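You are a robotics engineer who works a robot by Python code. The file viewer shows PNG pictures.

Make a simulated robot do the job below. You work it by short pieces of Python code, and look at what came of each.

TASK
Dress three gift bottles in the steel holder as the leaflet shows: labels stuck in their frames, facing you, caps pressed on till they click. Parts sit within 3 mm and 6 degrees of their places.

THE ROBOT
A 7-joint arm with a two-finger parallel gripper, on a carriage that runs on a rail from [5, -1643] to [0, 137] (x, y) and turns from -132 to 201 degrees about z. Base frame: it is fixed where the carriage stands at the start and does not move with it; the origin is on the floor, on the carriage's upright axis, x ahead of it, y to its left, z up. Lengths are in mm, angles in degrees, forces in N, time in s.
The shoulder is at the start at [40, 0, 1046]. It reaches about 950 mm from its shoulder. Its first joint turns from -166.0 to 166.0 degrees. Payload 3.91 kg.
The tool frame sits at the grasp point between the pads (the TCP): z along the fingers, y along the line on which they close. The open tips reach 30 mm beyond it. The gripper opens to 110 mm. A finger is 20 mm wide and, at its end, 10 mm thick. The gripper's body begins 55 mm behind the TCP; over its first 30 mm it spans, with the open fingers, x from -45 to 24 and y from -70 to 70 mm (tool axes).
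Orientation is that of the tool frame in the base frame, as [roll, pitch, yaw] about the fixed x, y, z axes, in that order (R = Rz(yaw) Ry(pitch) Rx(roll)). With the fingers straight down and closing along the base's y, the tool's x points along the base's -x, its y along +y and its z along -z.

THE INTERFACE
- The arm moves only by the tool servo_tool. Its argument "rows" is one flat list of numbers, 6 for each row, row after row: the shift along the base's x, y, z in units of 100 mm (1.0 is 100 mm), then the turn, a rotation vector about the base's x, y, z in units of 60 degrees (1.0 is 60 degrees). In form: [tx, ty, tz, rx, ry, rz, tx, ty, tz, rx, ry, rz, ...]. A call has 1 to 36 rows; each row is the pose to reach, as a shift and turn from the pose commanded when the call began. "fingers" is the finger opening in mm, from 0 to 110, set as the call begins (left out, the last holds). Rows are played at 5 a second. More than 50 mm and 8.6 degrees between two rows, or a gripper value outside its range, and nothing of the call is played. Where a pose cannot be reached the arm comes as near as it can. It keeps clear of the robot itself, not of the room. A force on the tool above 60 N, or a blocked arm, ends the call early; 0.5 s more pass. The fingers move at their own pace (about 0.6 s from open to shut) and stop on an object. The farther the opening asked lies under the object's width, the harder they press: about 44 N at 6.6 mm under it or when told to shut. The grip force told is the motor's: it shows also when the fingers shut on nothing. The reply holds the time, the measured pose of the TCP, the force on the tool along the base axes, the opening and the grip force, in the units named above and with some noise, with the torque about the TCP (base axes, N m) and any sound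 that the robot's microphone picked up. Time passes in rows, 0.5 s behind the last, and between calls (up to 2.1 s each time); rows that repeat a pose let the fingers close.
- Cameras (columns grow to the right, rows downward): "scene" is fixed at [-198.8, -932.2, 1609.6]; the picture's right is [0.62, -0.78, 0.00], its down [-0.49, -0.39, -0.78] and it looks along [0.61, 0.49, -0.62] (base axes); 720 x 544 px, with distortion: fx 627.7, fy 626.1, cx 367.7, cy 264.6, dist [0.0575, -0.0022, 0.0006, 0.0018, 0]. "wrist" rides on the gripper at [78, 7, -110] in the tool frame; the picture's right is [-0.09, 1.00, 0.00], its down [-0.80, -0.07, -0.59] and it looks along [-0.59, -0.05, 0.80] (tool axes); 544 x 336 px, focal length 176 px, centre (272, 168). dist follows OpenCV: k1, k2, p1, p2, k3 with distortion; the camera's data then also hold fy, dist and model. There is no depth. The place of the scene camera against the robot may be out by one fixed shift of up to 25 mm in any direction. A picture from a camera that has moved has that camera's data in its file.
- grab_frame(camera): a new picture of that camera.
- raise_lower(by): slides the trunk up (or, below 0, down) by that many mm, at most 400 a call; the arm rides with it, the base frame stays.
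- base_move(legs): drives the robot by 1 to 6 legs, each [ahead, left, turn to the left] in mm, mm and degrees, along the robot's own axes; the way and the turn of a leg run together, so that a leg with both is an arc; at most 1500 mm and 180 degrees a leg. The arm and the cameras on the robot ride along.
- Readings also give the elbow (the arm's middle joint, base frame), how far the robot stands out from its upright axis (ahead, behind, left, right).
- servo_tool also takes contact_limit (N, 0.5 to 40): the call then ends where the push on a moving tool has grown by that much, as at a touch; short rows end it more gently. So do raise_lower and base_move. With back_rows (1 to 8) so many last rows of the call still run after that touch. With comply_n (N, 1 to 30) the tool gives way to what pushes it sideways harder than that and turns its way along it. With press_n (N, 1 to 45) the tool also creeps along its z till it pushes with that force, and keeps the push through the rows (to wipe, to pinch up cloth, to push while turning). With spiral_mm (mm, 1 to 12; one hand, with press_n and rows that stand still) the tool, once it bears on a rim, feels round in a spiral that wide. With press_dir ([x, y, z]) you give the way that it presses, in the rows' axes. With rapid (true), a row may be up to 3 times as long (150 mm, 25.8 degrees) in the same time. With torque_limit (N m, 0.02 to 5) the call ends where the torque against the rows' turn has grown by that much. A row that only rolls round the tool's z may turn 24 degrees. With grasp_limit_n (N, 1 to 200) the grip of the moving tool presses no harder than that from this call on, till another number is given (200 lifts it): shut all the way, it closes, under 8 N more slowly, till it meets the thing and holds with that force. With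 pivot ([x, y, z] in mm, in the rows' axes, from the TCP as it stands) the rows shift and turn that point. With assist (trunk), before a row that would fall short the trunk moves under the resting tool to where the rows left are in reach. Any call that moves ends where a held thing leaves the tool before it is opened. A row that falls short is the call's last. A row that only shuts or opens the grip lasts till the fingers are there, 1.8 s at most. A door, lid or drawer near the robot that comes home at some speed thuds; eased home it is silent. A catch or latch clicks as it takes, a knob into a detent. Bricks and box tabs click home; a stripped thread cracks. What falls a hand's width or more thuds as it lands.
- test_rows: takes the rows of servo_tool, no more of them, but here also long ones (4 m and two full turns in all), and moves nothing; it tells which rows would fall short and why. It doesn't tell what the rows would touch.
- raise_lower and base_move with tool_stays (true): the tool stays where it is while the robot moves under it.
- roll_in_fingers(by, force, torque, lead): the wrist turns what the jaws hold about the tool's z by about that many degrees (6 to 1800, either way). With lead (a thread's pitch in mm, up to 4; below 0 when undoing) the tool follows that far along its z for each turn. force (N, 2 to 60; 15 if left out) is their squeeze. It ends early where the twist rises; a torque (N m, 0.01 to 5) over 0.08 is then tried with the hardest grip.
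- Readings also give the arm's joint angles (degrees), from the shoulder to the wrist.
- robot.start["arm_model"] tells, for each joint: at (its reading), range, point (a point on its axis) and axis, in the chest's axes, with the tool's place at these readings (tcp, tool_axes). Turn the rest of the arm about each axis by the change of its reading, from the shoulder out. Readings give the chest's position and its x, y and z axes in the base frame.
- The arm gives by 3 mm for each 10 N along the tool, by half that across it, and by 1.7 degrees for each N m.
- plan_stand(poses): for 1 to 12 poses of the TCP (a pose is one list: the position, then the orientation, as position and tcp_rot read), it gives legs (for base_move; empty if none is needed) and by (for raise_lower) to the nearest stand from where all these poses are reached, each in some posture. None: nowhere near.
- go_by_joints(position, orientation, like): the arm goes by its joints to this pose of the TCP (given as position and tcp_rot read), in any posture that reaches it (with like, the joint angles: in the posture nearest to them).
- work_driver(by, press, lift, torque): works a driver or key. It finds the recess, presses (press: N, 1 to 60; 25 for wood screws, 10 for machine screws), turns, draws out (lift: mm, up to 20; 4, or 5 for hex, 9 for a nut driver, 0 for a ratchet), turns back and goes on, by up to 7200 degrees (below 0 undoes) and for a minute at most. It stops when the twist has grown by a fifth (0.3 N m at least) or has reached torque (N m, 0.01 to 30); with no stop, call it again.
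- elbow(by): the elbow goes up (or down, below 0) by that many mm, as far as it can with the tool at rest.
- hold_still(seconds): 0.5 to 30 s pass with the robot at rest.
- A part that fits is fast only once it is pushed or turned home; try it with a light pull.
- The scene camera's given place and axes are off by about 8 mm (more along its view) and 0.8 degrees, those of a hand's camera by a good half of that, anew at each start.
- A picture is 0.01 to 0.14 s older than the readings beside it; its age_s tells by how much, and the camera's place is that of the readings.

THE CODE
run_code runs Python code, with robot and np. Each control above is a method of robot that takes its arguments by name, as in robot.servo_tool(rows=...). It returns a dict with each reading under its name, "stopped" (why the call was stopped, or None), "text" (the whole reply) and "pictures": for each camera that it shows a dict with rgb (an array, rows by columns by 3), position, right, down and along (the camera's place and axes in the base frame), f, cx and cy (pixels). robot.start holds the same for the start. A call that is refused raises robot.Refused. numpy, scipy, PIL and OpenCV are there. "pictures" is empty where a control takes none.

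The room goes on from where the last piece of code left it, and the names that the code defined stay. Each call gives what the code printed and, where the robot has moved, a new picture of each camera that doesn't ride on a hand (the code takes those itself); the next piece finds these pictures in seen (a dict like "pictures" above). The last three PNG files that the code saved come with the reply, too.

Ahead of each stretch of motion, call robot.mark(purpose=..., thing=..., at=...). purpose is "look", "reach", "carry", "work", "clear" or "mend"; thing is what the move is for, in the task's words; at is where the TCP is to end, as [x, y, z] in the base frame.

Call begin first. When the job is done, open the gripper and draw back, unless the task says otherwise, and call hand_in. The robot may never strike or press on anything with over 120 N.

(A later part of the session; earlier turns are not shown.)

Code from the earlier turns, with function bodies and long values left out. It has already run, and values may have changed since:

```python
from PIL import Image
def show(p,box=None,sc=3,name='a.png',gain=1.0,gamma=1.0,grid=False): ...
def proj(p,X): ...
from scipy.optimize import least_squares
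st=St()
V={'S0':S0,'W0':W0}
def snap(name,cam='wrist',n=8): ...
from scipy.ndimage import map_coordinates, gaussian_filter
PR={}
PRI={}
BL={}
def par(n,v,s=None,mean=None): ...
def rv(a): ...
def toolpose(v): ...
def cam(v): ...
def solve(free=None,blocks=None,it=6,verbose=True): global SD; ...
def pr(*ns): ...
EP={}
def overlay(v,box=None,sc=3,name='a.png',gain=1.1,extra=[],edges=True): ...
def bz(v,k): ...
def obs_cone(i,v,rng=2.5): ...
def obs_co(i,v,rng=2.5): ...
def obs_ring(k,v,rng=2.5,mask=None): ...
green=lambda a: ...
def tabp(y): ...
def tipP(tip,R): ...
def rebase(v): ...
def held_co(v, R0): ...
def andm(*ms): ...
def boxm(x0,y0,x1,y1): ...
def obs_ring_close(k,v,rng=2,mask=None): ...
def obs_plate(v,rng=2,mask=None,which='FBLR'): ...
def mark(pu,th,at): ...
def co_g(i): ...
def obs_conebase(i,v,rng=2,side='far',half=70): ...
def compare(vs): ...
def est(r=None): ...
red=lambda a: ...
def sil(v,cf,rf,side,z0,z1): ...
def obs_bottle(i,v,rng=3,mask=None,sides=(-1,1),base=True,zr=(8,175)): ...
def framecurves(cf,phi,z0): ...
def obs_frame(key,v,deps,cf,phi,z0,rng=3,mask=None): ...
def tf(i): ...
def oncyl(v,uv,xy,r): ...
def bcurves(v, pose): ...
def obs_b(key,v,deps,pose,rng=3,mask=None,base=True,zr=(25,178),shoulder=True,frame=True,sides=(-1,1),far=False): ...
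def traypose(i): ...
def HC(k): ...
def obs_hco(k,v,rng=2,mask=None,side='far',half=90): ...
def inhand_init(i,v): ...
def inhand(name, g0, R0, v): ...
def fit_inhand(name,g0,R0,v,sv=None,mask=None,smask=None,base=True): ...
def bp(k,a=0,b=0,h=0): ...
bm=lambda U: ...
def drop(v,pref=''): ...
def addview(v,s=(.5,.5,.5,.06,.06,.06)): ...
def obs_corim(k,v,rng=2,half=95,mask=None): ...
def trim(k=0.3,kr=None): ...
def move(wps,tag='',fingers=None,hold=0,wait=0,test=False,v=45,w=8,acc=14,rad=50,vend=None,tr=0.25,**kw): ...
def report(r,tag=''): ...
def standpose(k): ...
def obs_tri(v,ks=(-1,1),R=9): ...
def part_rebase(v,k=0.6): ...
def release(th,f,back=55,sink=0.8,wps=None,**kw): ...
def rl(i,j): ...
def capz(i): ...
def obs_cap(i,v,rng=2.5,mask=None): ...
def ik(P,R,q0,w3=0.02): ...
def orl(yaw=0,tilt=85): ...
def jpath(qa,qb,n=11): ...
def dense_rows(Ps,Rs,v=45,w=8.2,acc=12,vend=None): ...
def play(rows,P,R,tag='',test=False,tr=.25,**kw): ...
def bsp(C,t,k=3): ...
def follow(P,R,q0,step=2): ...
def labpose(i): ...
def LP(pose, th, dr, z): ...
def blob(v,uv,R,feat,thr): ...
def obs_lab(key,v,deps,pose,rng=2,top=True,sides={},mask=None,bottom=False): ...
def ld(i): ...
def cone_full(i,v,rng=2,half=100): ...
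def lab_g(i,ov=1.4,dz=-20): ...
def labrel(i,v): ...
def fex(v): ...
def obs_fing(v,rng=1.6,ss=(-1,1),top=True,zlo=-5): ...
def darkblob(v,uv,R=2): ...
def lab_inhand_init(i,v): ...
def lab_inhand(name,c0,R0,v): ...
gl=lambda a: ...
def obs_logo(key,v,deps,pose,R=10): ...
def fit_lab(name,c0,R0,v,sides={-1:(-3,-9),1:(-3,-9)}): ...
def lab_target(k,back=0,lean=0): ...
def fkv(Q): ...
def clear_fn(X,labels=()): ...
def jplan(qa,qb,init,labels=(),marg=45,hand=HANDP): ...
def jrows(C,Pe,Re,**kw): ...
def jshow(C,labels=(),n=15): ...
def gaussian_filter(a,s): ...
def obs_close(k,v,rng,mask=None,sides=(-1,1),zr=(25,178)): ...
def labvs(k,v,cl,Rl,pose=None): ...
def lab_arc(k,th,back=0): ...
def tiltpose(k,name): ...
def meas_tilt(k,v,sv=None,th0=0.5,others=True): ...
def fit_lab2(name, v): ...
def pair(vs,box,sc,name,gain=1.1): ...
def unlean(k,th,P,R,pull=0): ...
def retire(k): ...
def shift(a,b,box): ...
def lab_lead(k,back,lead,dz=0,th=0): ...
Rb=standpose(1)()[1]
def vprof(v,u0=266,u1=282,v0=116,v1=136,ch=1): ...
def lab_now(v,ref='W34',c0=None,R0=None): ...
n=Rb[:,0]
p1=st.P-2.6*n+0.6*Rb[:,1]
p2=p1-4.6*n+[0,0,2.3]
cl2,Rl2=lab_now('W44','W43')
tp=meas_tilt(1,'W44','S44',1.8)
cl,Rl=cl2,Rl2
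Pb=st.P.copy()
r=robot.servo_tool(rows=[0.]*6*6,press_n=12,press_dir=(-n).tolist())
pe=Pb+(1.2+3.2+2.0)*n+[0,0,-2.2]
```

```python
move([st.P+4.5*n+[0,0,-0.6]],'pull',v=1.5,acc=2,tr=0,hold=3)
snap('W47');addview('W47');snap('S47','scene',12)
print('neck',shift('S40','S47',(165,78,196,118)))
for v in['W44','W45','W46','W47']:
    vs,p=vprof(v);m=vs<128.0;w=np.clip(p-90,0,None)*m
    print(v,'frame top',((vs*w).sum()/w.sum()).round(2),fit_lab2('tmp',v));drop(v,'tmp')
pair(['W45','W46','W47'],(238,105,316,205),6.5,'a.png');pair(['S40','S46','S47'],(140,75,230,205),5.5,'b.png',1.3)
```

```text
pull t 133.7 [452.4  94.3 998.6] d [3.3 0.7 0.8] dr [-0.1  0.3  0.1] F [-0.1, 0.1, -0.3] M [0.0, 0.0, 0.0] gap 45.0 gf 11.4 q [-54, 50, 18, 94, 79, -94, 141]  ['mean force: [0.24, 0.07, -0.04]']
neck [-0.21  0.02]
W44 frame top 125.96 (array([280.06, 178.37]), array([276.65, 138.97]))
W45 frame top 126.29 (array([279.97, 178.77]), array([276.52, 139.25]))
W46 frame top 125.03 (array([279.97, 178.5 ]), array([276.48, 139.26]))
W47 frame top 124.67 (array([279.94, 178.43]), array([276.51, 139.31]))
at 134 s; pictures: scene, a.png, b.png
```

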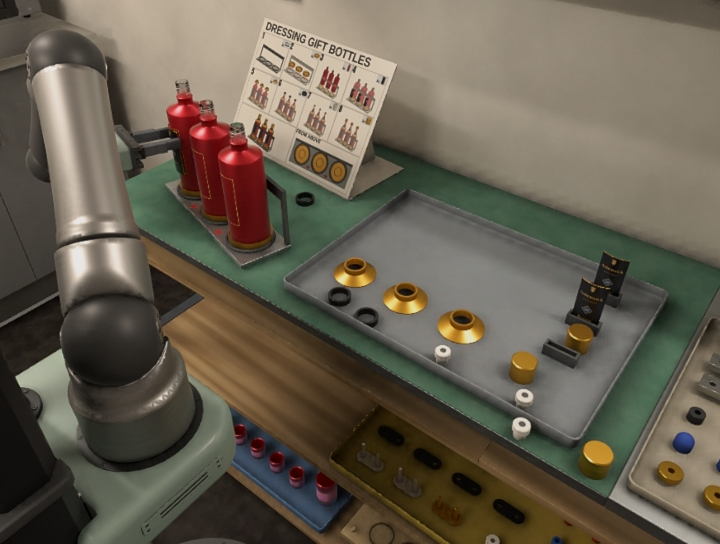

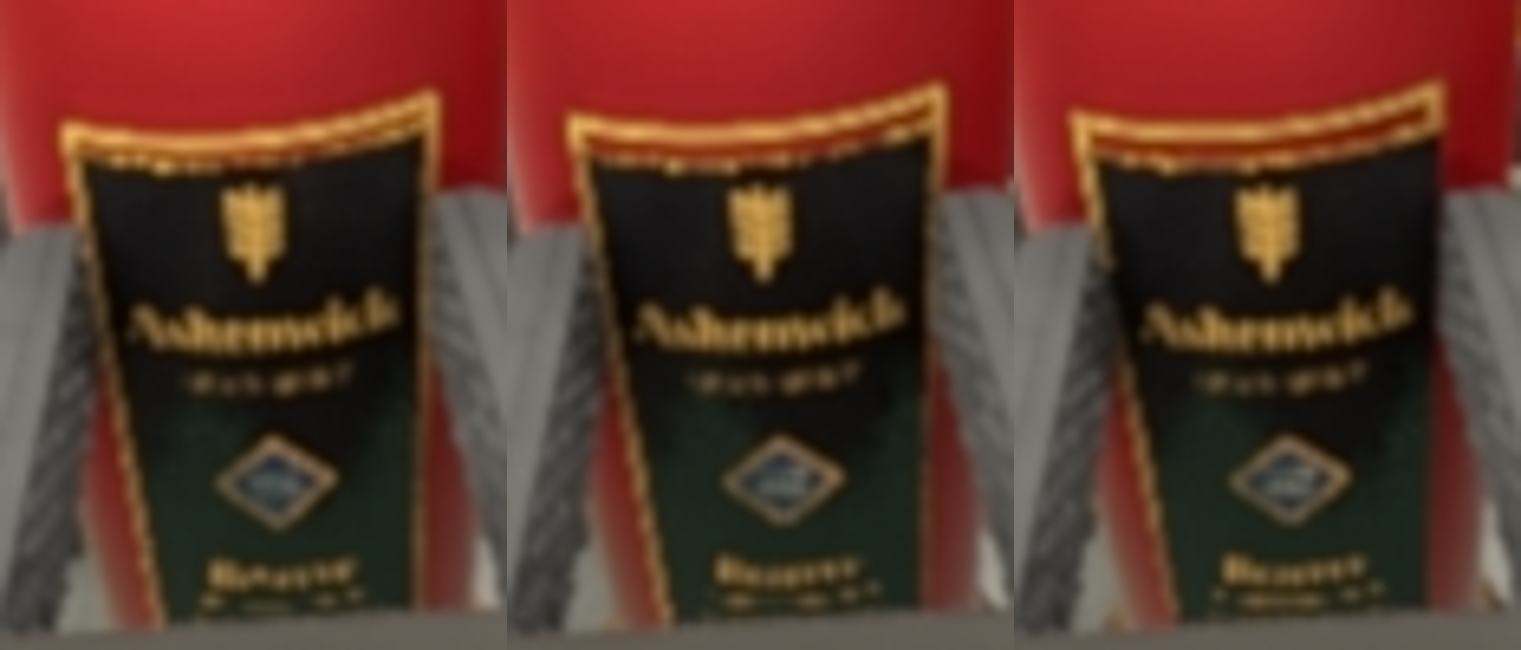

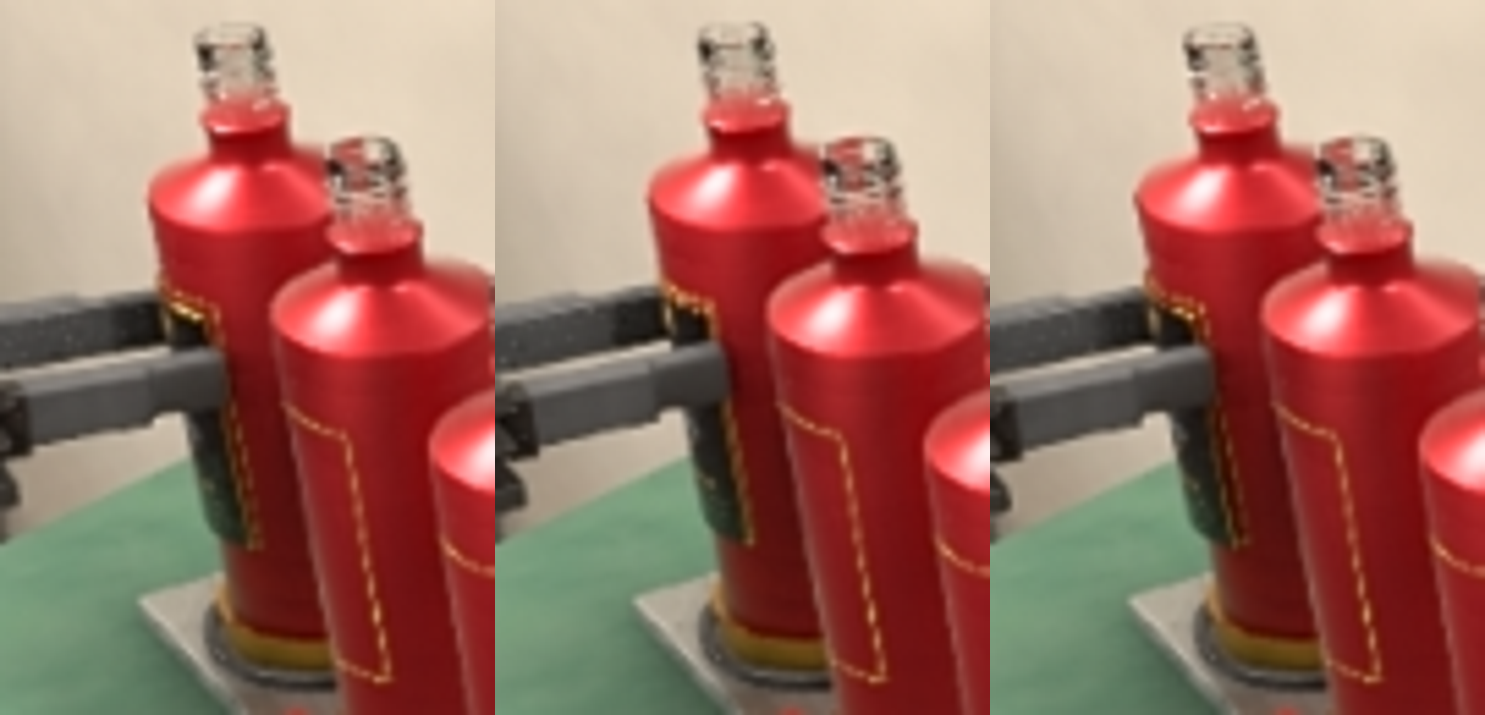

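```python
ims=[]
for v in['W36','W37','W39','W45']:
    ims.append(show(V[v],(300,0,360,50),12,'tmp.jpg',1.0,1.2))
W=Image.new('RGB',(1440,1200))
for j,i in enumerate(ims): W.paste(i,((j%2)*720,(j//2)*600))
W.save('a.png')
show(V['W26']['rgb'][::-1,::-1],(544-360,336-205,544-200,336-115),9,'b.png',1.1,1.1)
show(V['S35'],(130,115,190,190),14,'c.png',1.6,.8)
```

```text
at 134 s; pictures: a.png, b.png, c.png
```

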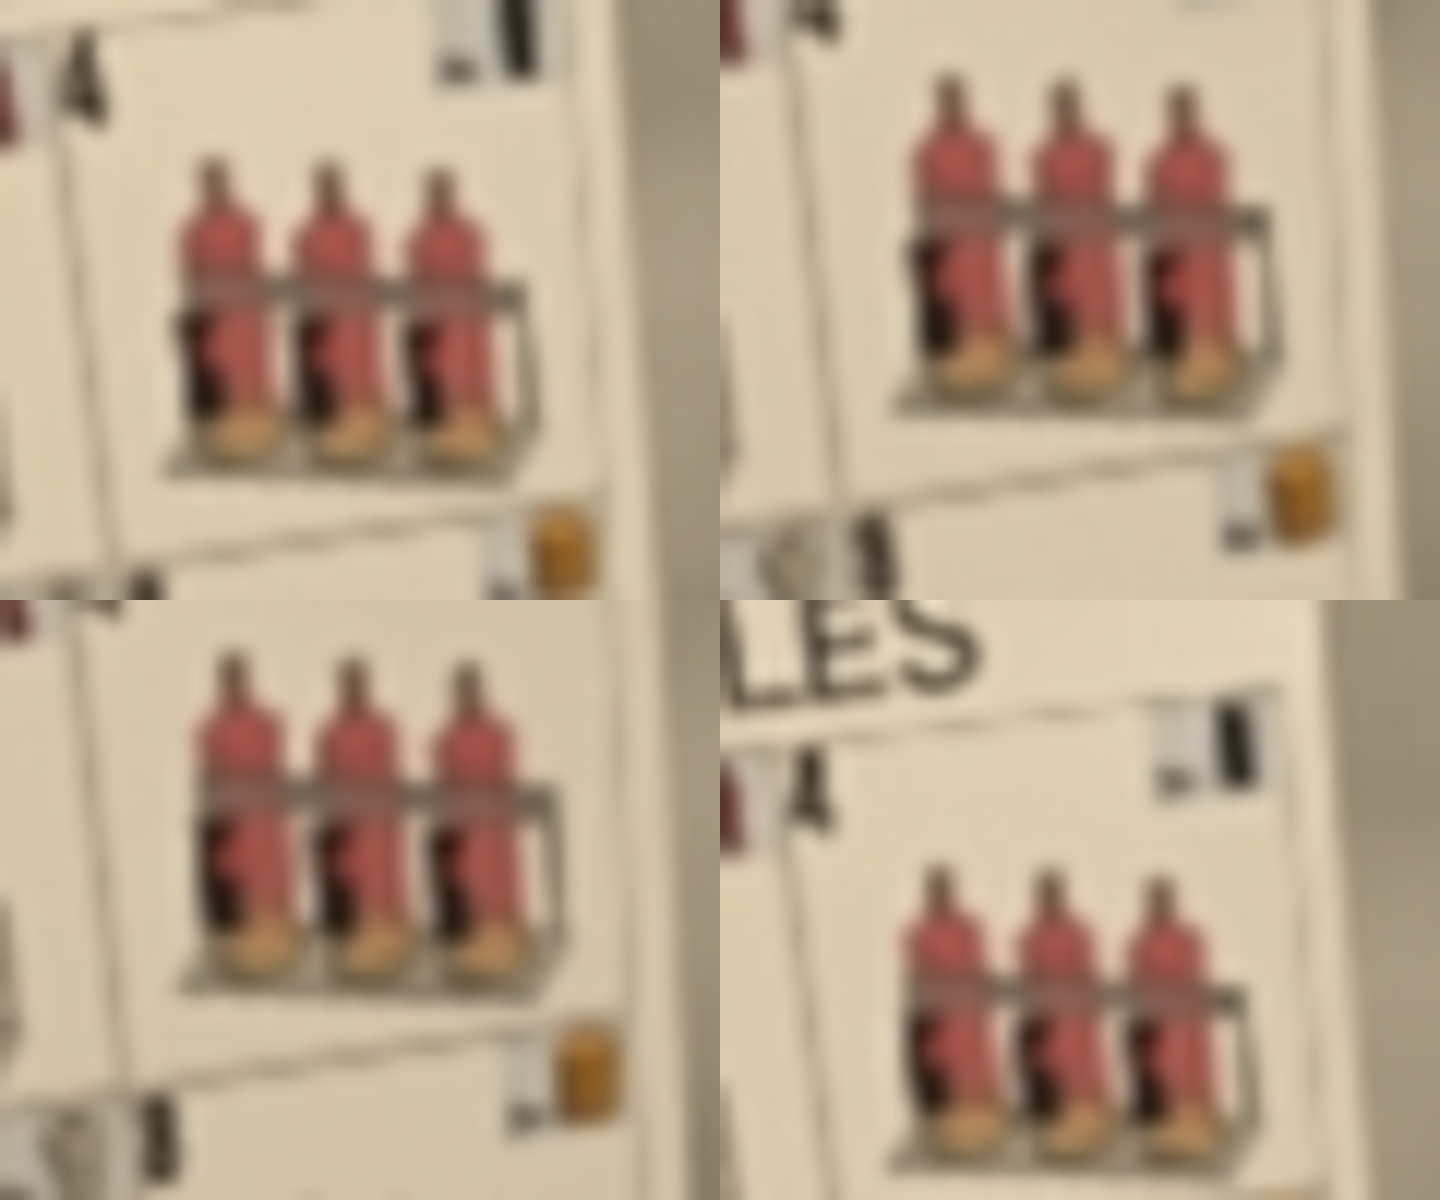

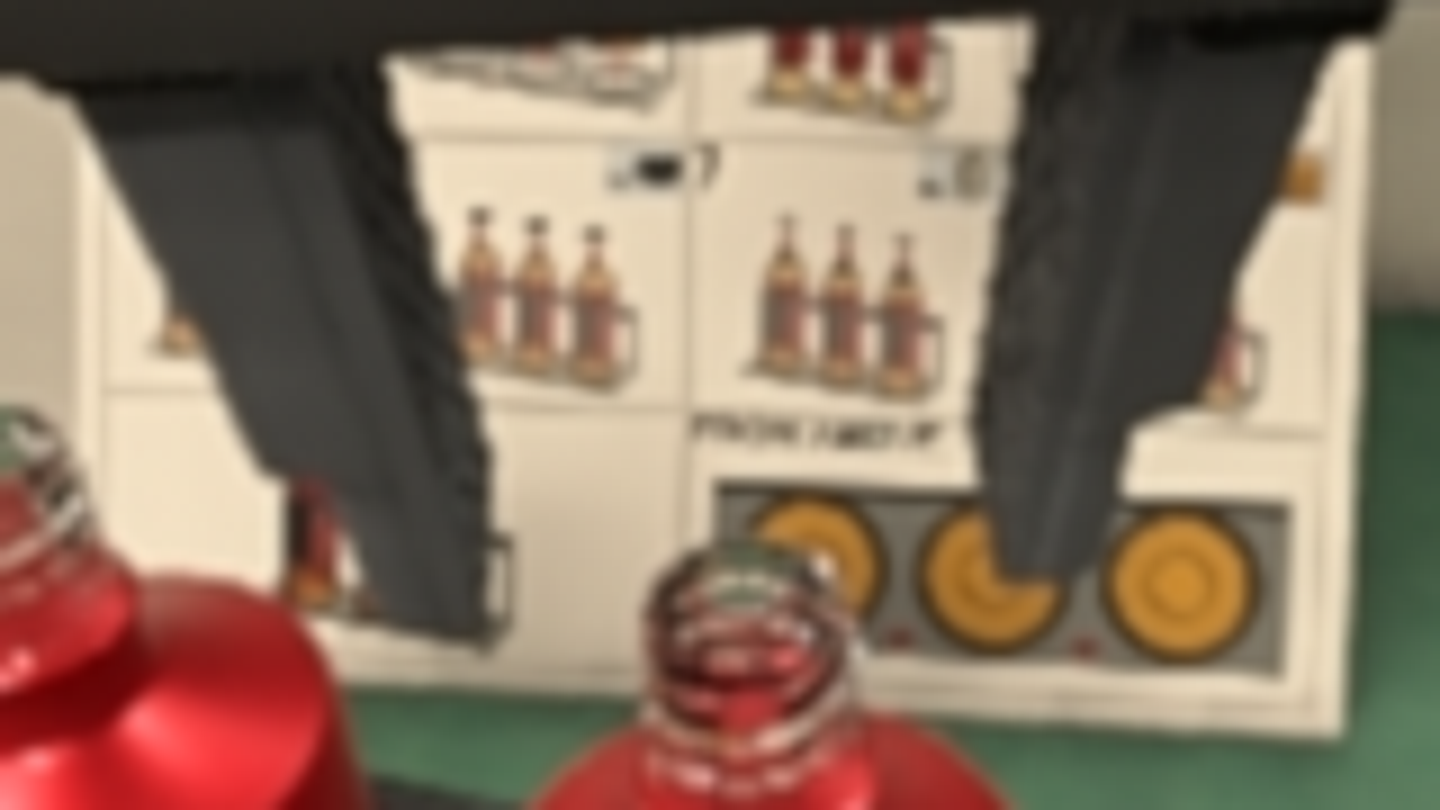

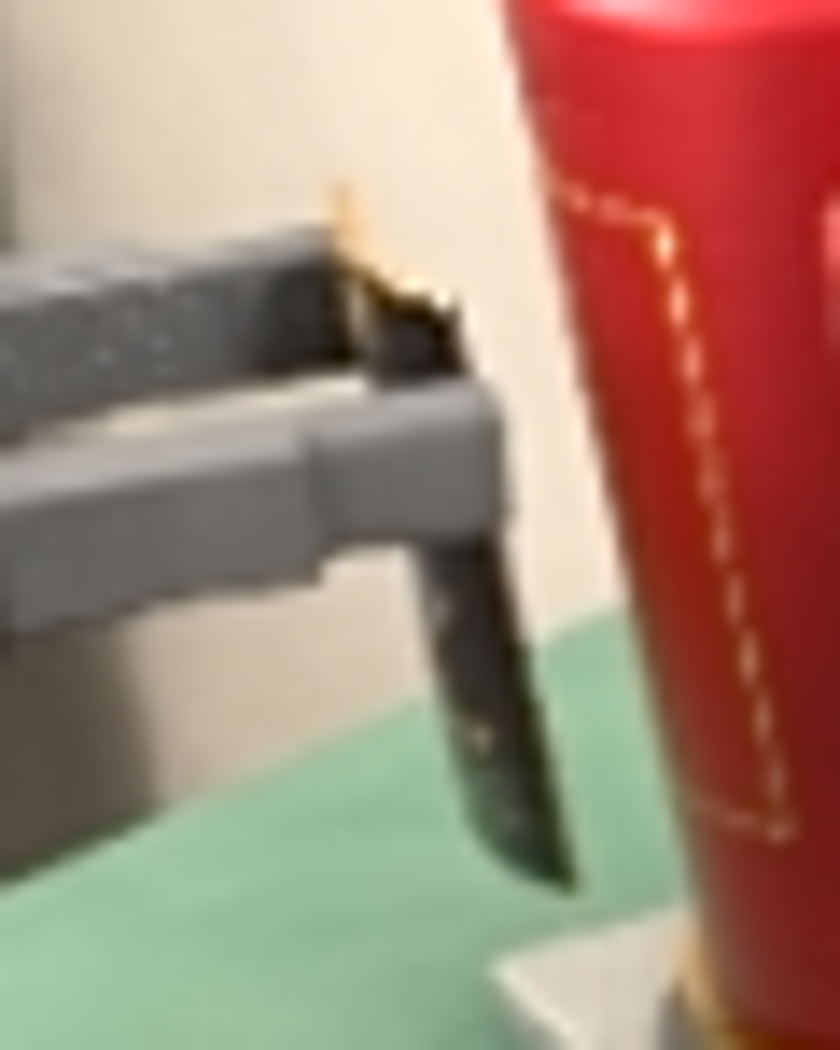

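```python
for key in [key for key in BL if key.startswith(('tl','hl','tmp'))]: BL.pop(key);EP.pop(key,None)
cl,Rl=lab_now('W47','W44');print('tip in label',Rl.T@(np.array([0,0,30])-cl),'pitch',np.degrees(np.arcsin((Rl.T@[0,0,1])[2])))
st.P=st.P+[2.2,0.9,0.3];st.R=rv([0,.25,.15])@st.R
mark('mend','first label',lab_target(0)[0])
wps=[st.P+50*n,lab_lead(0,45,0.7),lab_lead(0,10,0.7)]
move(wps,'to M',rad=35,v=30)
snap('W48');addview('W48');snap('S48','scene',12)
def loc_front(k,v,free=()):
    for rng in(2.5,1.5):
        obs_close(k,v,rng,boxm(247,121,306,210))
        if k>-1: obs_close(k-1,v,rng,lambda U:(U[:,0]>335),sides=(1,))
        if k<1: obs_close(k+1,v,rng,lambda U:(U[:,0]<205),sides=(-1,))
        solve(free=['v_'+v]+list(free),verbose=False)
    print((PR['v_'+v]-PRI['v_'+v][0]).round(2))
retire(1);par('sb1',PR['sb1'].copy(),[1,1,1.5]);loc_front(0,'W48',['sb1']);pr('sb1')
labvs(0,'W48',cl,Rl);print(toolpose('W48')[0]-st.P)
overlay('W48',(30,0,544,210),2.8,'a.png',1.0)
```

```text
W47 label moved in hand [ 0.14 -0.12 -0.11  0.    0.46 -0.03]
tip in label [ -1.52514453   0.15938973 -21.15359648] pitch -2.622255086558172
to M t 135.9 [410.7 -16.8 998.2] d [ 0.4 -0.5  0.5] dr [-0.  -0.  -0.3] F [0.5, -0.4, -0.3] M [0.02, -0.01, 0.0] gap 45.0 gf 11.6 q [-52, 39, 18, 120, 78, -95, 156]  
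[-1.32 -0.2   0.74 -0.01 -0.04 -0.02]
sb1 [  2.49  -0.22 162.55] +- [0.42 0.31 0.29]
label vs place: top [10.99  1.02  1.3 ] bottom [9.71 1.07 1.31] rot [ 0.03  0.76 -0.31]
[-1.01177667 -0.55333589  1.15114476]
at 136 s; pictures: scene, a.png
```

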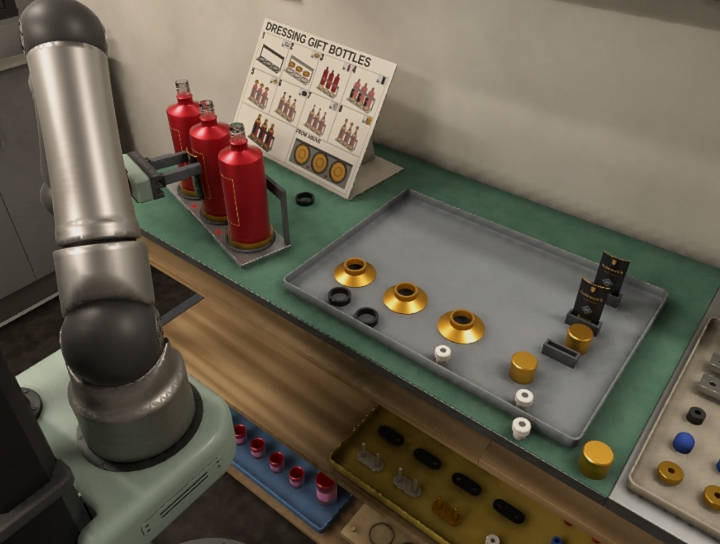

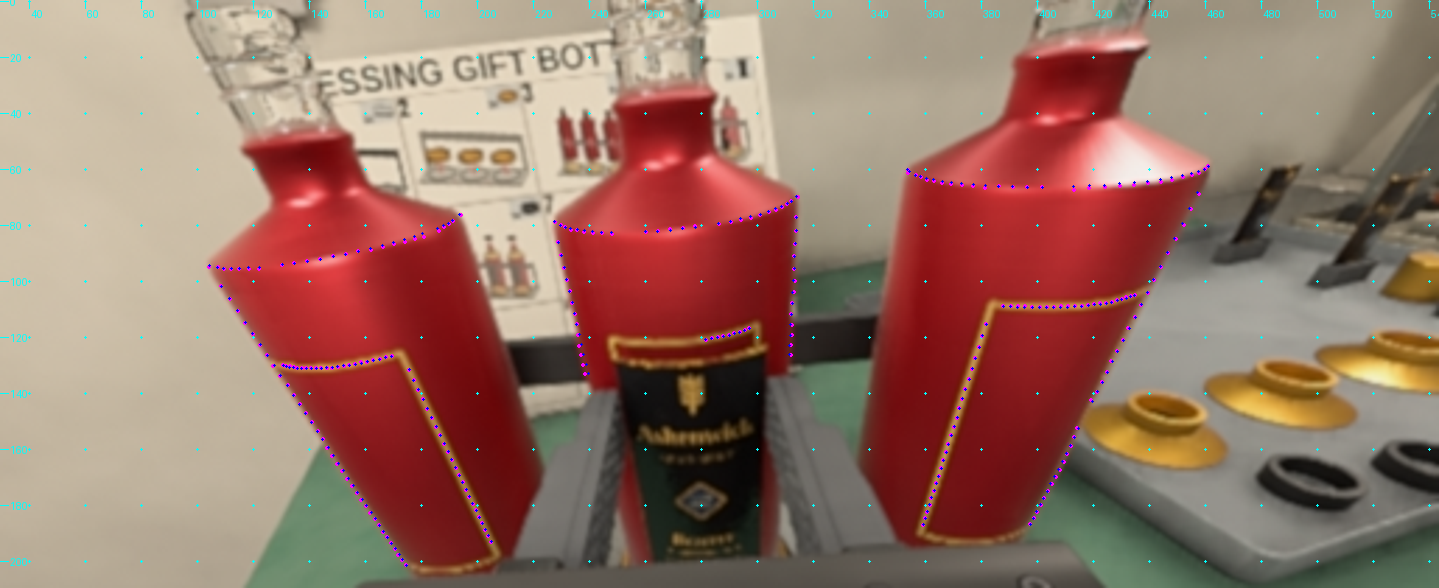

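```python
part_rebase('W48',0.7)
Rb=standpose(0)()[1];n=Rb[:,0]
mark('work','first label',lab_target(0)[0])
move([lab_lead(0,-1.0,1.1)],'touch',v=4,acc=3,vend=(3,2),tr=0,hold=5)
snap('W49');addview('W49');snap('S49','scene',12)
cl2,Rl2=lab_now('W49','W47')
tp=meas_tilt(0,'W49',None,0.4);labvs(0,'W49',cl2,Rl2,tp)
print('neck',shift('S47','S49',(190,96,228,135)))
pair(['W45','W48','W49'],(238,105,316,205),6.5,'a.png');pair(['S47','S49'],(150,85,260,235),6,'b.png',1.3)
```

```text
touch t 138.0 [422.3 -19.6 997. ] d [ 1.3 -0.6 -0.4] dr [-0.2  0.1  0.3] F [-1.5, 0.5, 1.0] M [0.04, 0.07, 0.02] gap 45.0 gf 11.6 q [-51, 39, 17, 120, 76, -94, 156]  ['mean force: [-1.61, 1.36, 0.18]']
W49 label moved in hand [ 0.17 -0.06 -0.13 -0.2  -0.9  -0.02]
tlW49 [ 0.15  0.04  0.83 -0.05  0.09] +- [0.07 0.15 0.79 0.34 0.38]
label vs place: top [-0.55 -0.84 -0.22] bottom [-1.06 -0.79 -0.22] rot [ 0.03  0.31 -0.56]
neck [ 0.74 -0.09]
at 138 s; pictures: scene, a.png, b.png
```

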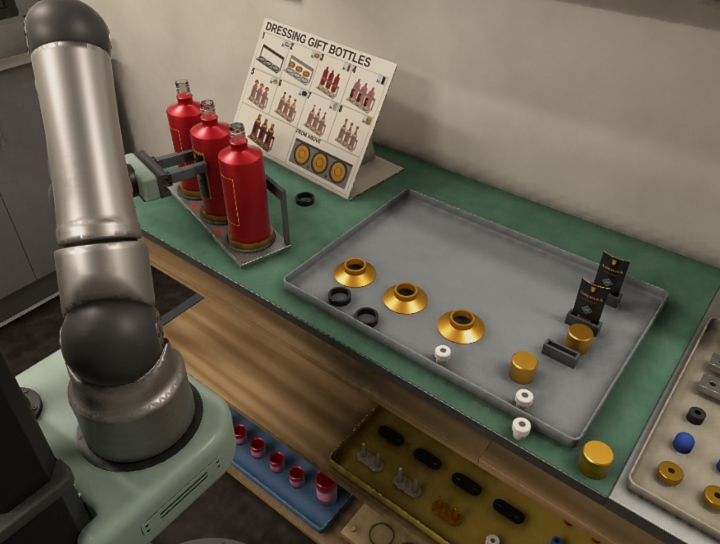

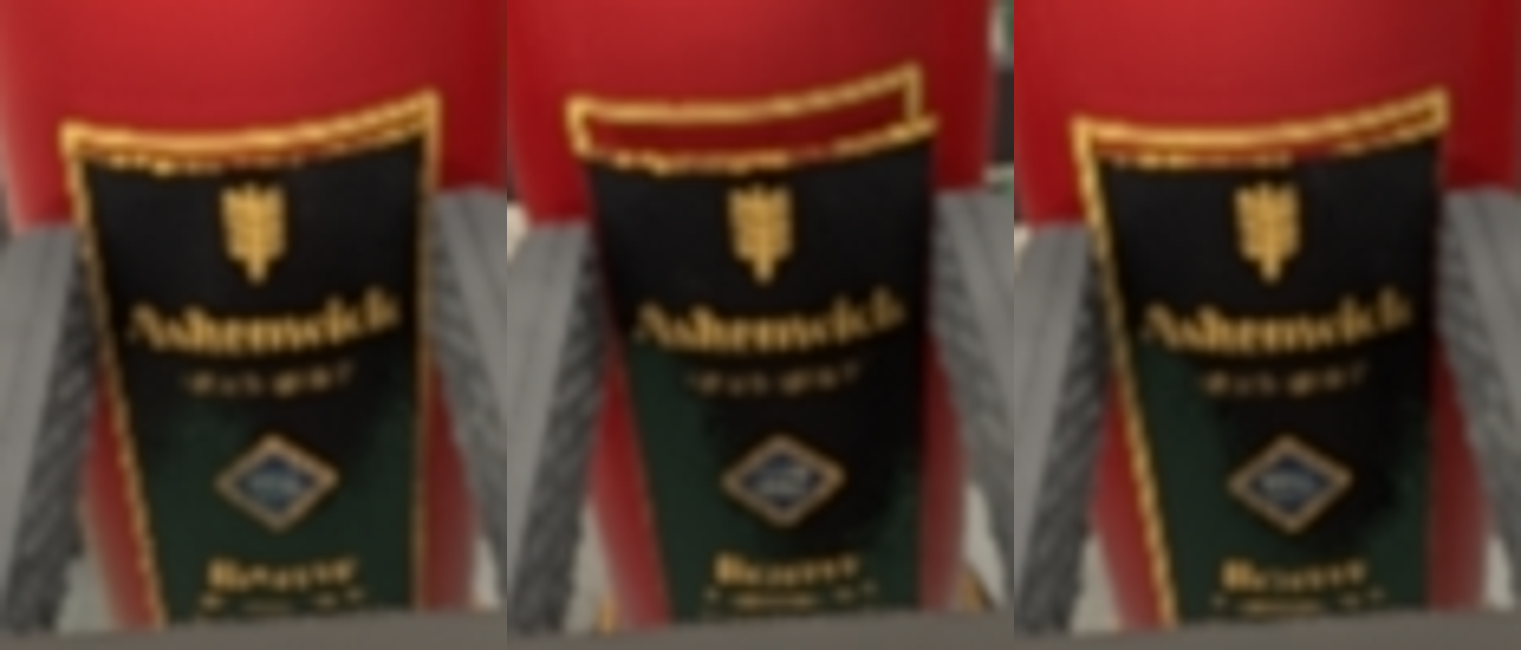

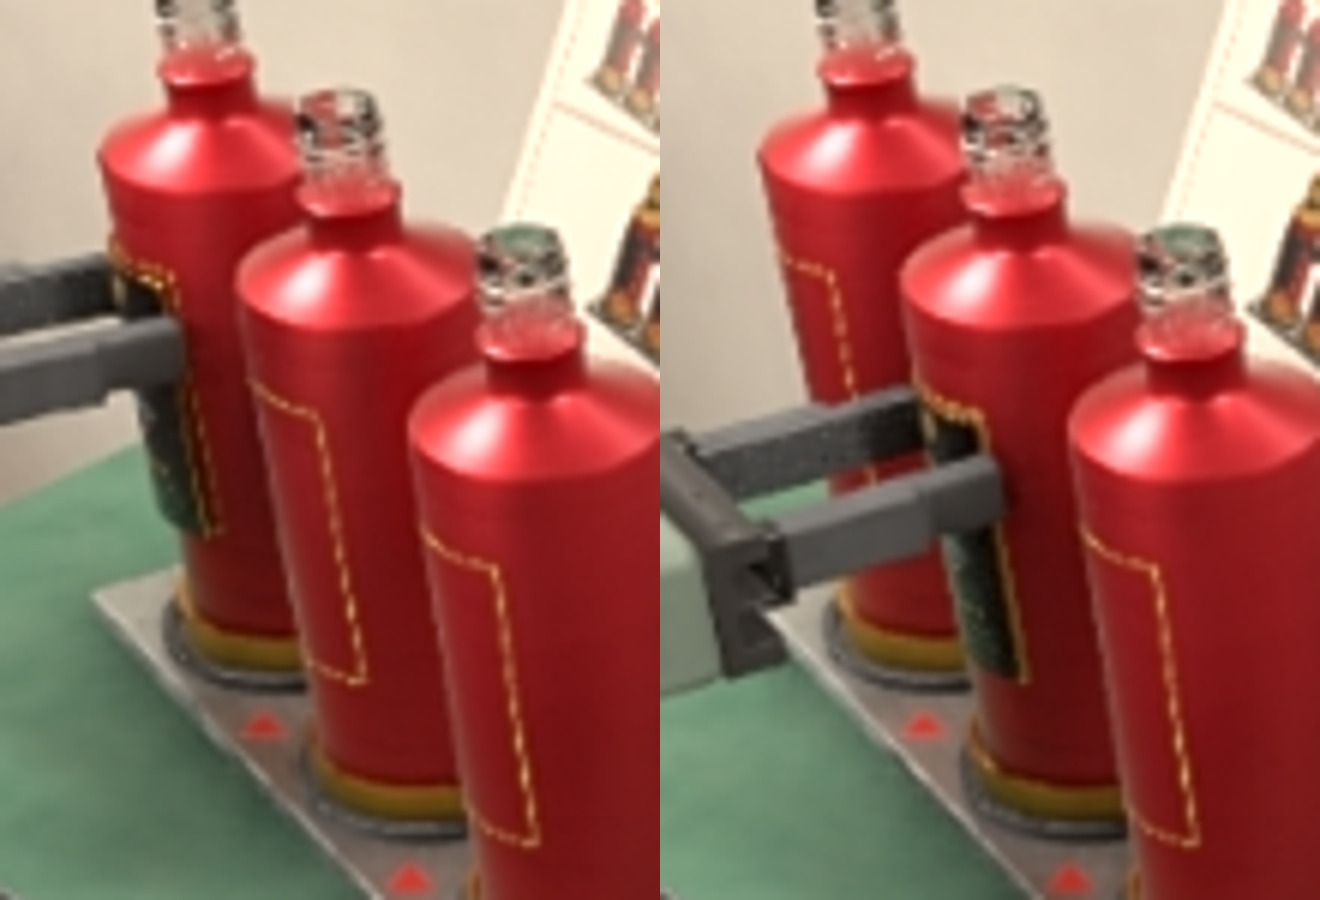

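```python
cl,Rl=cl2,Rl2
move([st.P+4.2*n],'pull',v=0.6,acc=2,tr=0,wait=2,hold=3,grasp_limit_n=3,contact_limit=2.9)
snap('W50');addview('W50');snap('S50','scene',12)
print('neck',shift('S47','S50',(190,96,228,135)))
for v in['W49','W50']:
    vs,p=vprof(v);m=vs<128.0;w=np.clip(p-90,0,None)*m
    print(v,'frame top',((vs*w).sum()/w.sum()).round(2),fit_lab2('tmp',v));drop(v,'tmp')
pair(['W48','W49','W50'],(238,105,316,205),6.5,'a.png');pair(['S49','S50'],(150,85,260,235),6,'b.png',1.3)
```

```text
pull t 140.8 [418.1 -17.3 996.8] d [ 1.3  0.7 -0.6] dr [-0.3  0.1  0.2] F [0.3, 0.2, -0.1] M [0.01, -0.03, -0.03] gap 45.7 gf 5.7 q [-51, 39, 17, 120, 77, -94, 156]  ['mean force: [-0.17, 0.11, -0.41]']
neck [ 0.68 -0.07]
W49 frame top 125.55 (array([279.73, 178.94]), array([276.54, 139.52]))
W50 frame top 122.85 (array([279.75, 178.93]), array([276.53, 139.5 ]))
at 141 s; pictures: scene, a.png, b.png
```

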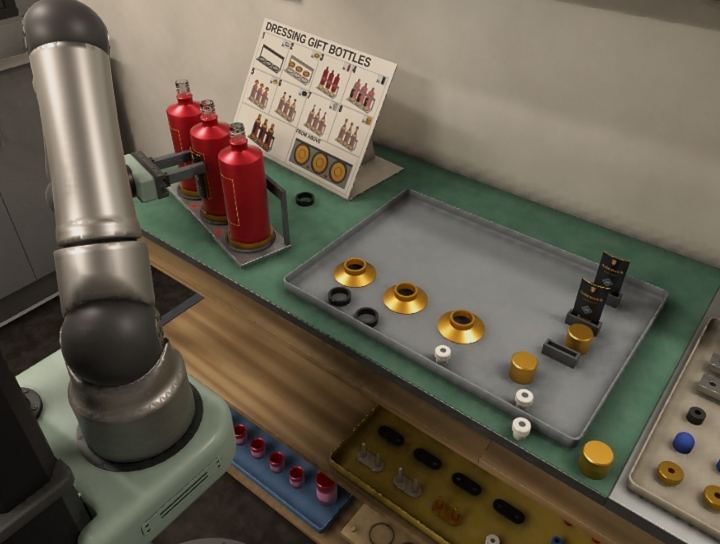

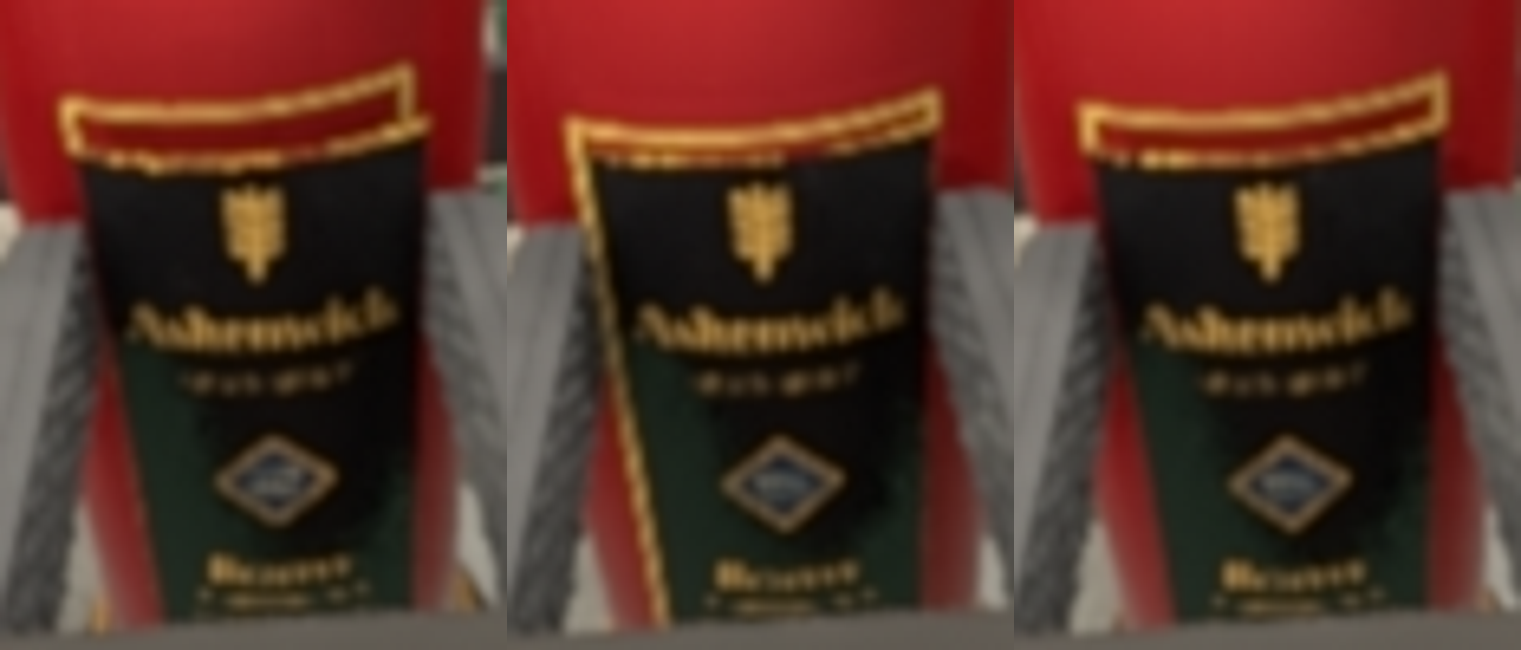

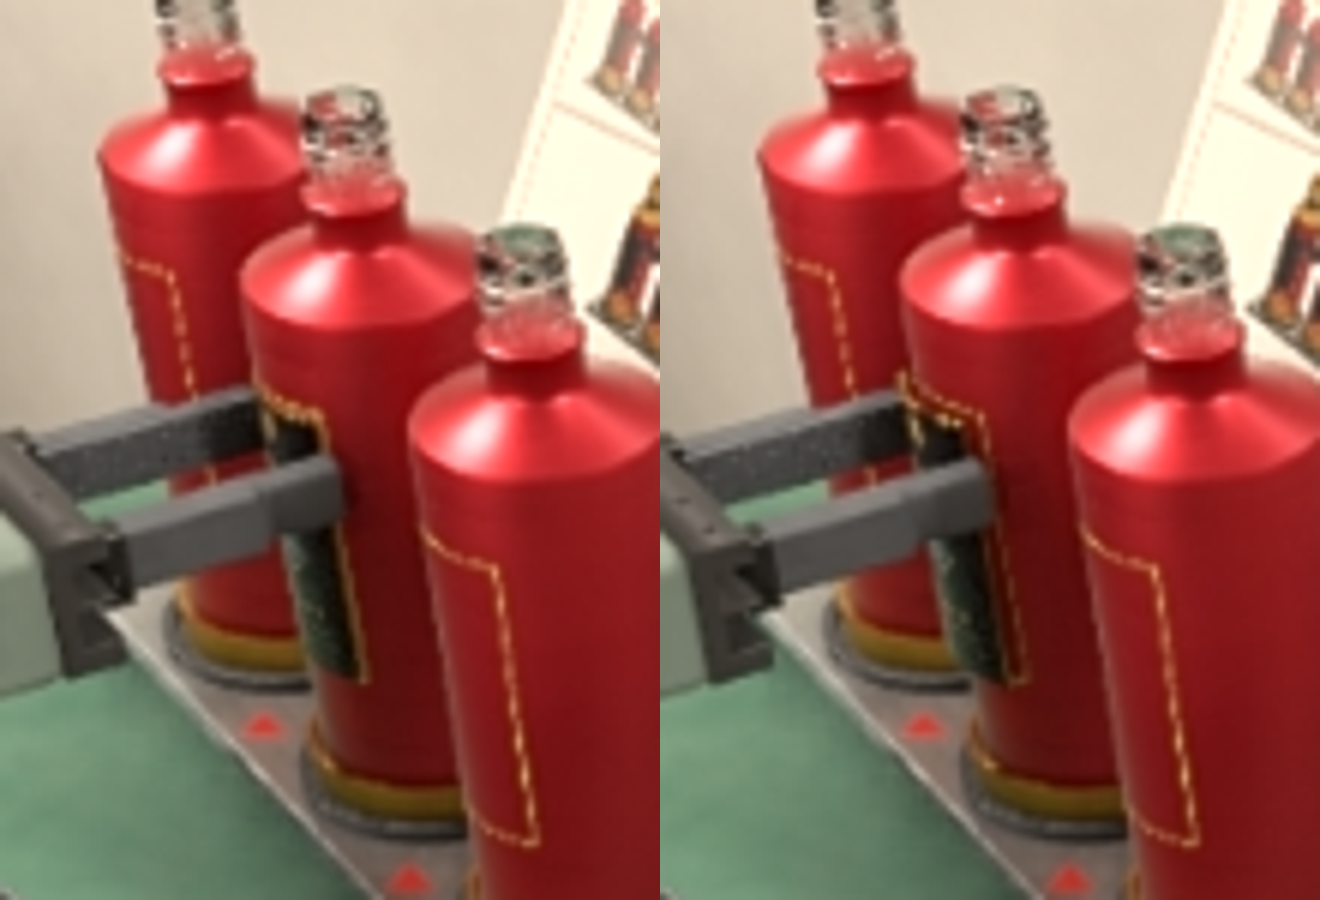

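```python
trim(0.5)
mark('mend','first label',lab_target(1)[0])
wps=[st.P+42*n,lab_lead(1,42,0.5),lab_lead(1,8,0.5)]
move(wps,'to L',rad=35,v=30,grasp_limit_n=12,tr=0)
snap('W51');addview('W51');snap('S51','scene',12)
retire(0);par('sb0',PR['sb0']+[1.3,-.4,0],[1,1,1.5]);loc_front(1,'W51',['sb0','sb1']);pr('sb0','sb1')
cl,Rl=lab_now('W51','W49');print('tip in label',Rl.T@(np.array([0,0,30])-cl),'pitch',np.degrees(np.arcsin((Rl.T@[0,0,1])[2])))
labvs(1,'W51',cl,Rl);print(toolpose('W51')[0]-st.P)
overlay('W51',(190,0,544,210),3.5,'a.png',1.0)
```

```text
to L t 143.2 [447.8  94.6 998.3] d [ 0.3 -1.3  0.9] dr [0.  0.1 0.3] F [-0.9, -0.1, -0.2] M [-0.02, -0.02, 0.0] gap 45.1 gf 11.6 q [-56, 50, 17, 94, 78, -96, 142]  
[-1.28  0.23 -0.01 -0.   -0.03 -0.01]
sb0 [  1.28   0.24 164.88] +- [0.31 0.44 0.27]
sb1 [ 2.7500e+00 -7.0000e-02  1.6263e+02] +- [0.16 0.12 0.18]
W51 label moved in hand [-0.02  0.05  0.01  0.09 -0.04  0.01]
tip in label [ -1.67690719   0.16777912 -21.01374455] pitch -1.6757961230035912
label vs place: top [8.99 1.36 0.85] bottom [8.3  1.47 0.85] rot [0.06 0.41 0.18]
[-1.00879305 -1.03642457  0.87369583]
at 143 s; pictures: scene, a.png
```

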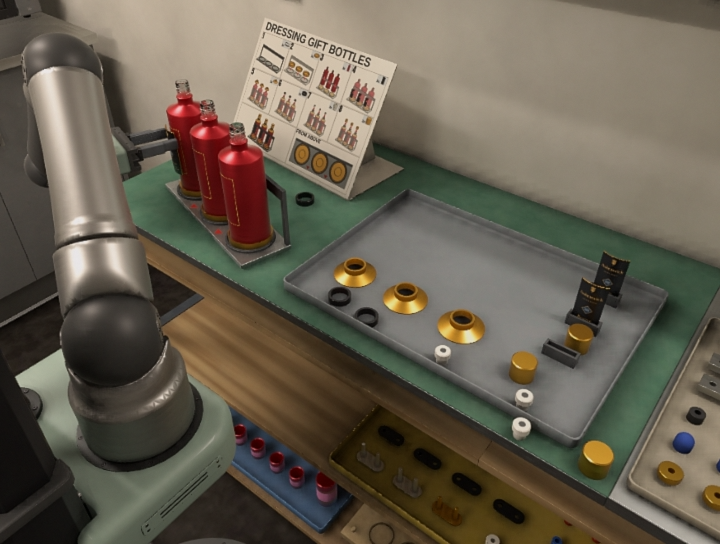

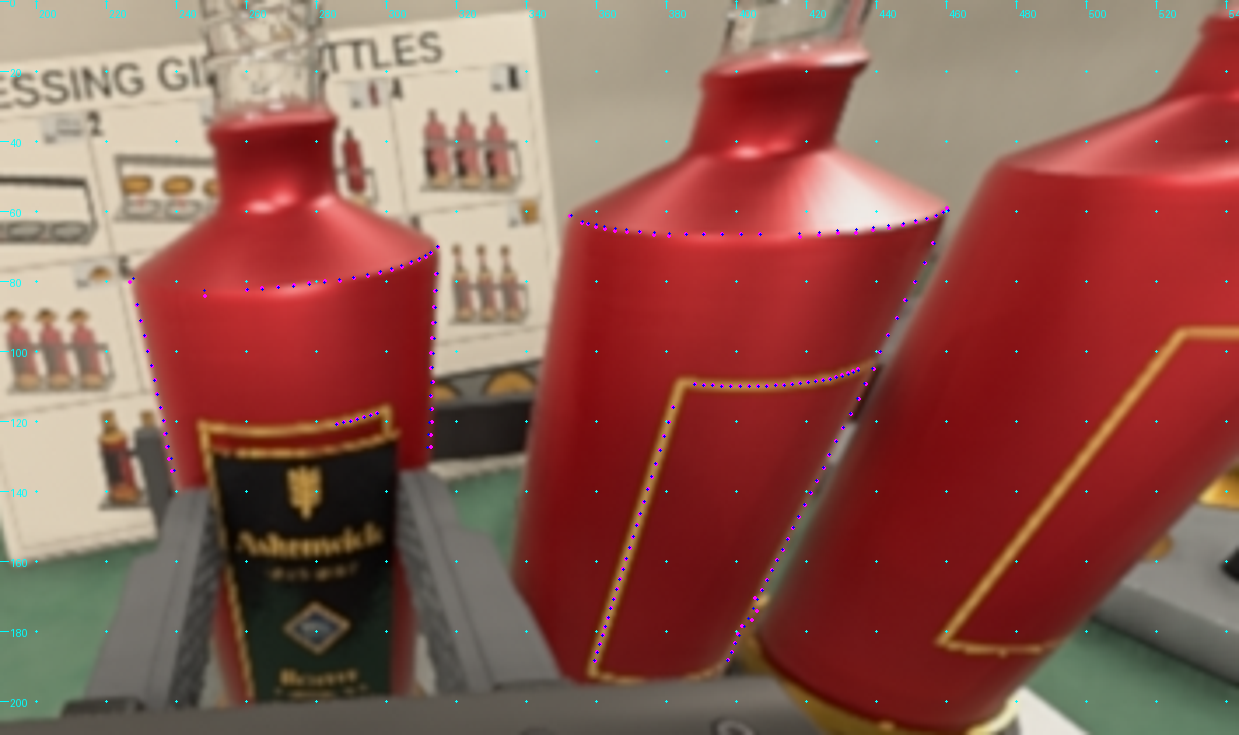

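```python
part_rebase('W51',0.6)
Rb=standpose(1)()[1];n=Rb[:,0]
mark('work','first label',lab_target(1)[0])
move([lab_lead(1,0.6,0.8,dz=1.4)],'touch',v=4,acc=3,vend=(3,2),tr=0)
Pb=st.P.copy()
r=robot.servo_tool(rows=[0.]*6*16,press_n=14,press_dir=(-n).tolist(),grasp_limit_n=28);report(r,'press')
snap('W52');addview('W52');snap('S52','scene',12)
print('neck',shift('S51','S52',(165,78,196,118)),'holder',shift('S30','S52',(230,245,295,272)))
cl2,Rl2=lab_now('W52','W51');print('tip in label',Rl2.T@(np.array([0,0,30])-cl2),'pitch',np.degrees(np.arcsin((Rl2.T@[0,0,1])[2])))
tp=meas_tilt(1,'W52','S52',1.4);labvs(1,'W52',cl2,Rl2,tp)
pair(['W45','W51','W52'],(238,105,316,205),6.5,'a.png');pair(['S51','S52'],(140,75,230,205),6.5,'b.png',1.3)
```

```text
touch t 144.3 [455.1  94.5 997.2] d [ 0.3  0.7 -1.4] dr [ 0.1 -0.1  0.1] F [-0.8, -0.1, -0.1] M [0.05, 0.08, 0.01] gap 45.1 gf 11.5 q [-56, 51, 16, 93, 78, -96, 142]  
press t 147.7 [459.4  92.9 997. ] d [ 4.6 -0.9 -1.6] dr [0.1 0.1 0.2] F [-14.5, 2.4, 1.7] M [-0.01, 0.05, -0.08] gap 45.3 gf 25.0 q [-55, 51, 16, 93, 78, -95, 141]  ['mean force: [-12.03, 2.65, 0.61]']
neck [ 2.26 -1.26] holder [-0.04  0.02]
W52 label moved in hand [ 0.15  0.03 -0.11 -0.11 -2.05  0.  ]
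tip in label [ -1.82273719   0.13808294 -20.84157785] pitch 0.3752253130785387
tlW52 [ 1.35 -0.19 -0.38 -0.2  -0.04] +- [0.09 0.15 0.82 0.31 0.38]
label vs place: top [ 0.12 -0.4  -1.09] bottom [ 0.09 -0.34 -1.09] rot [0.03 0.02 0.54]
at 148 s; pictures: scene, a.png, b.png
```

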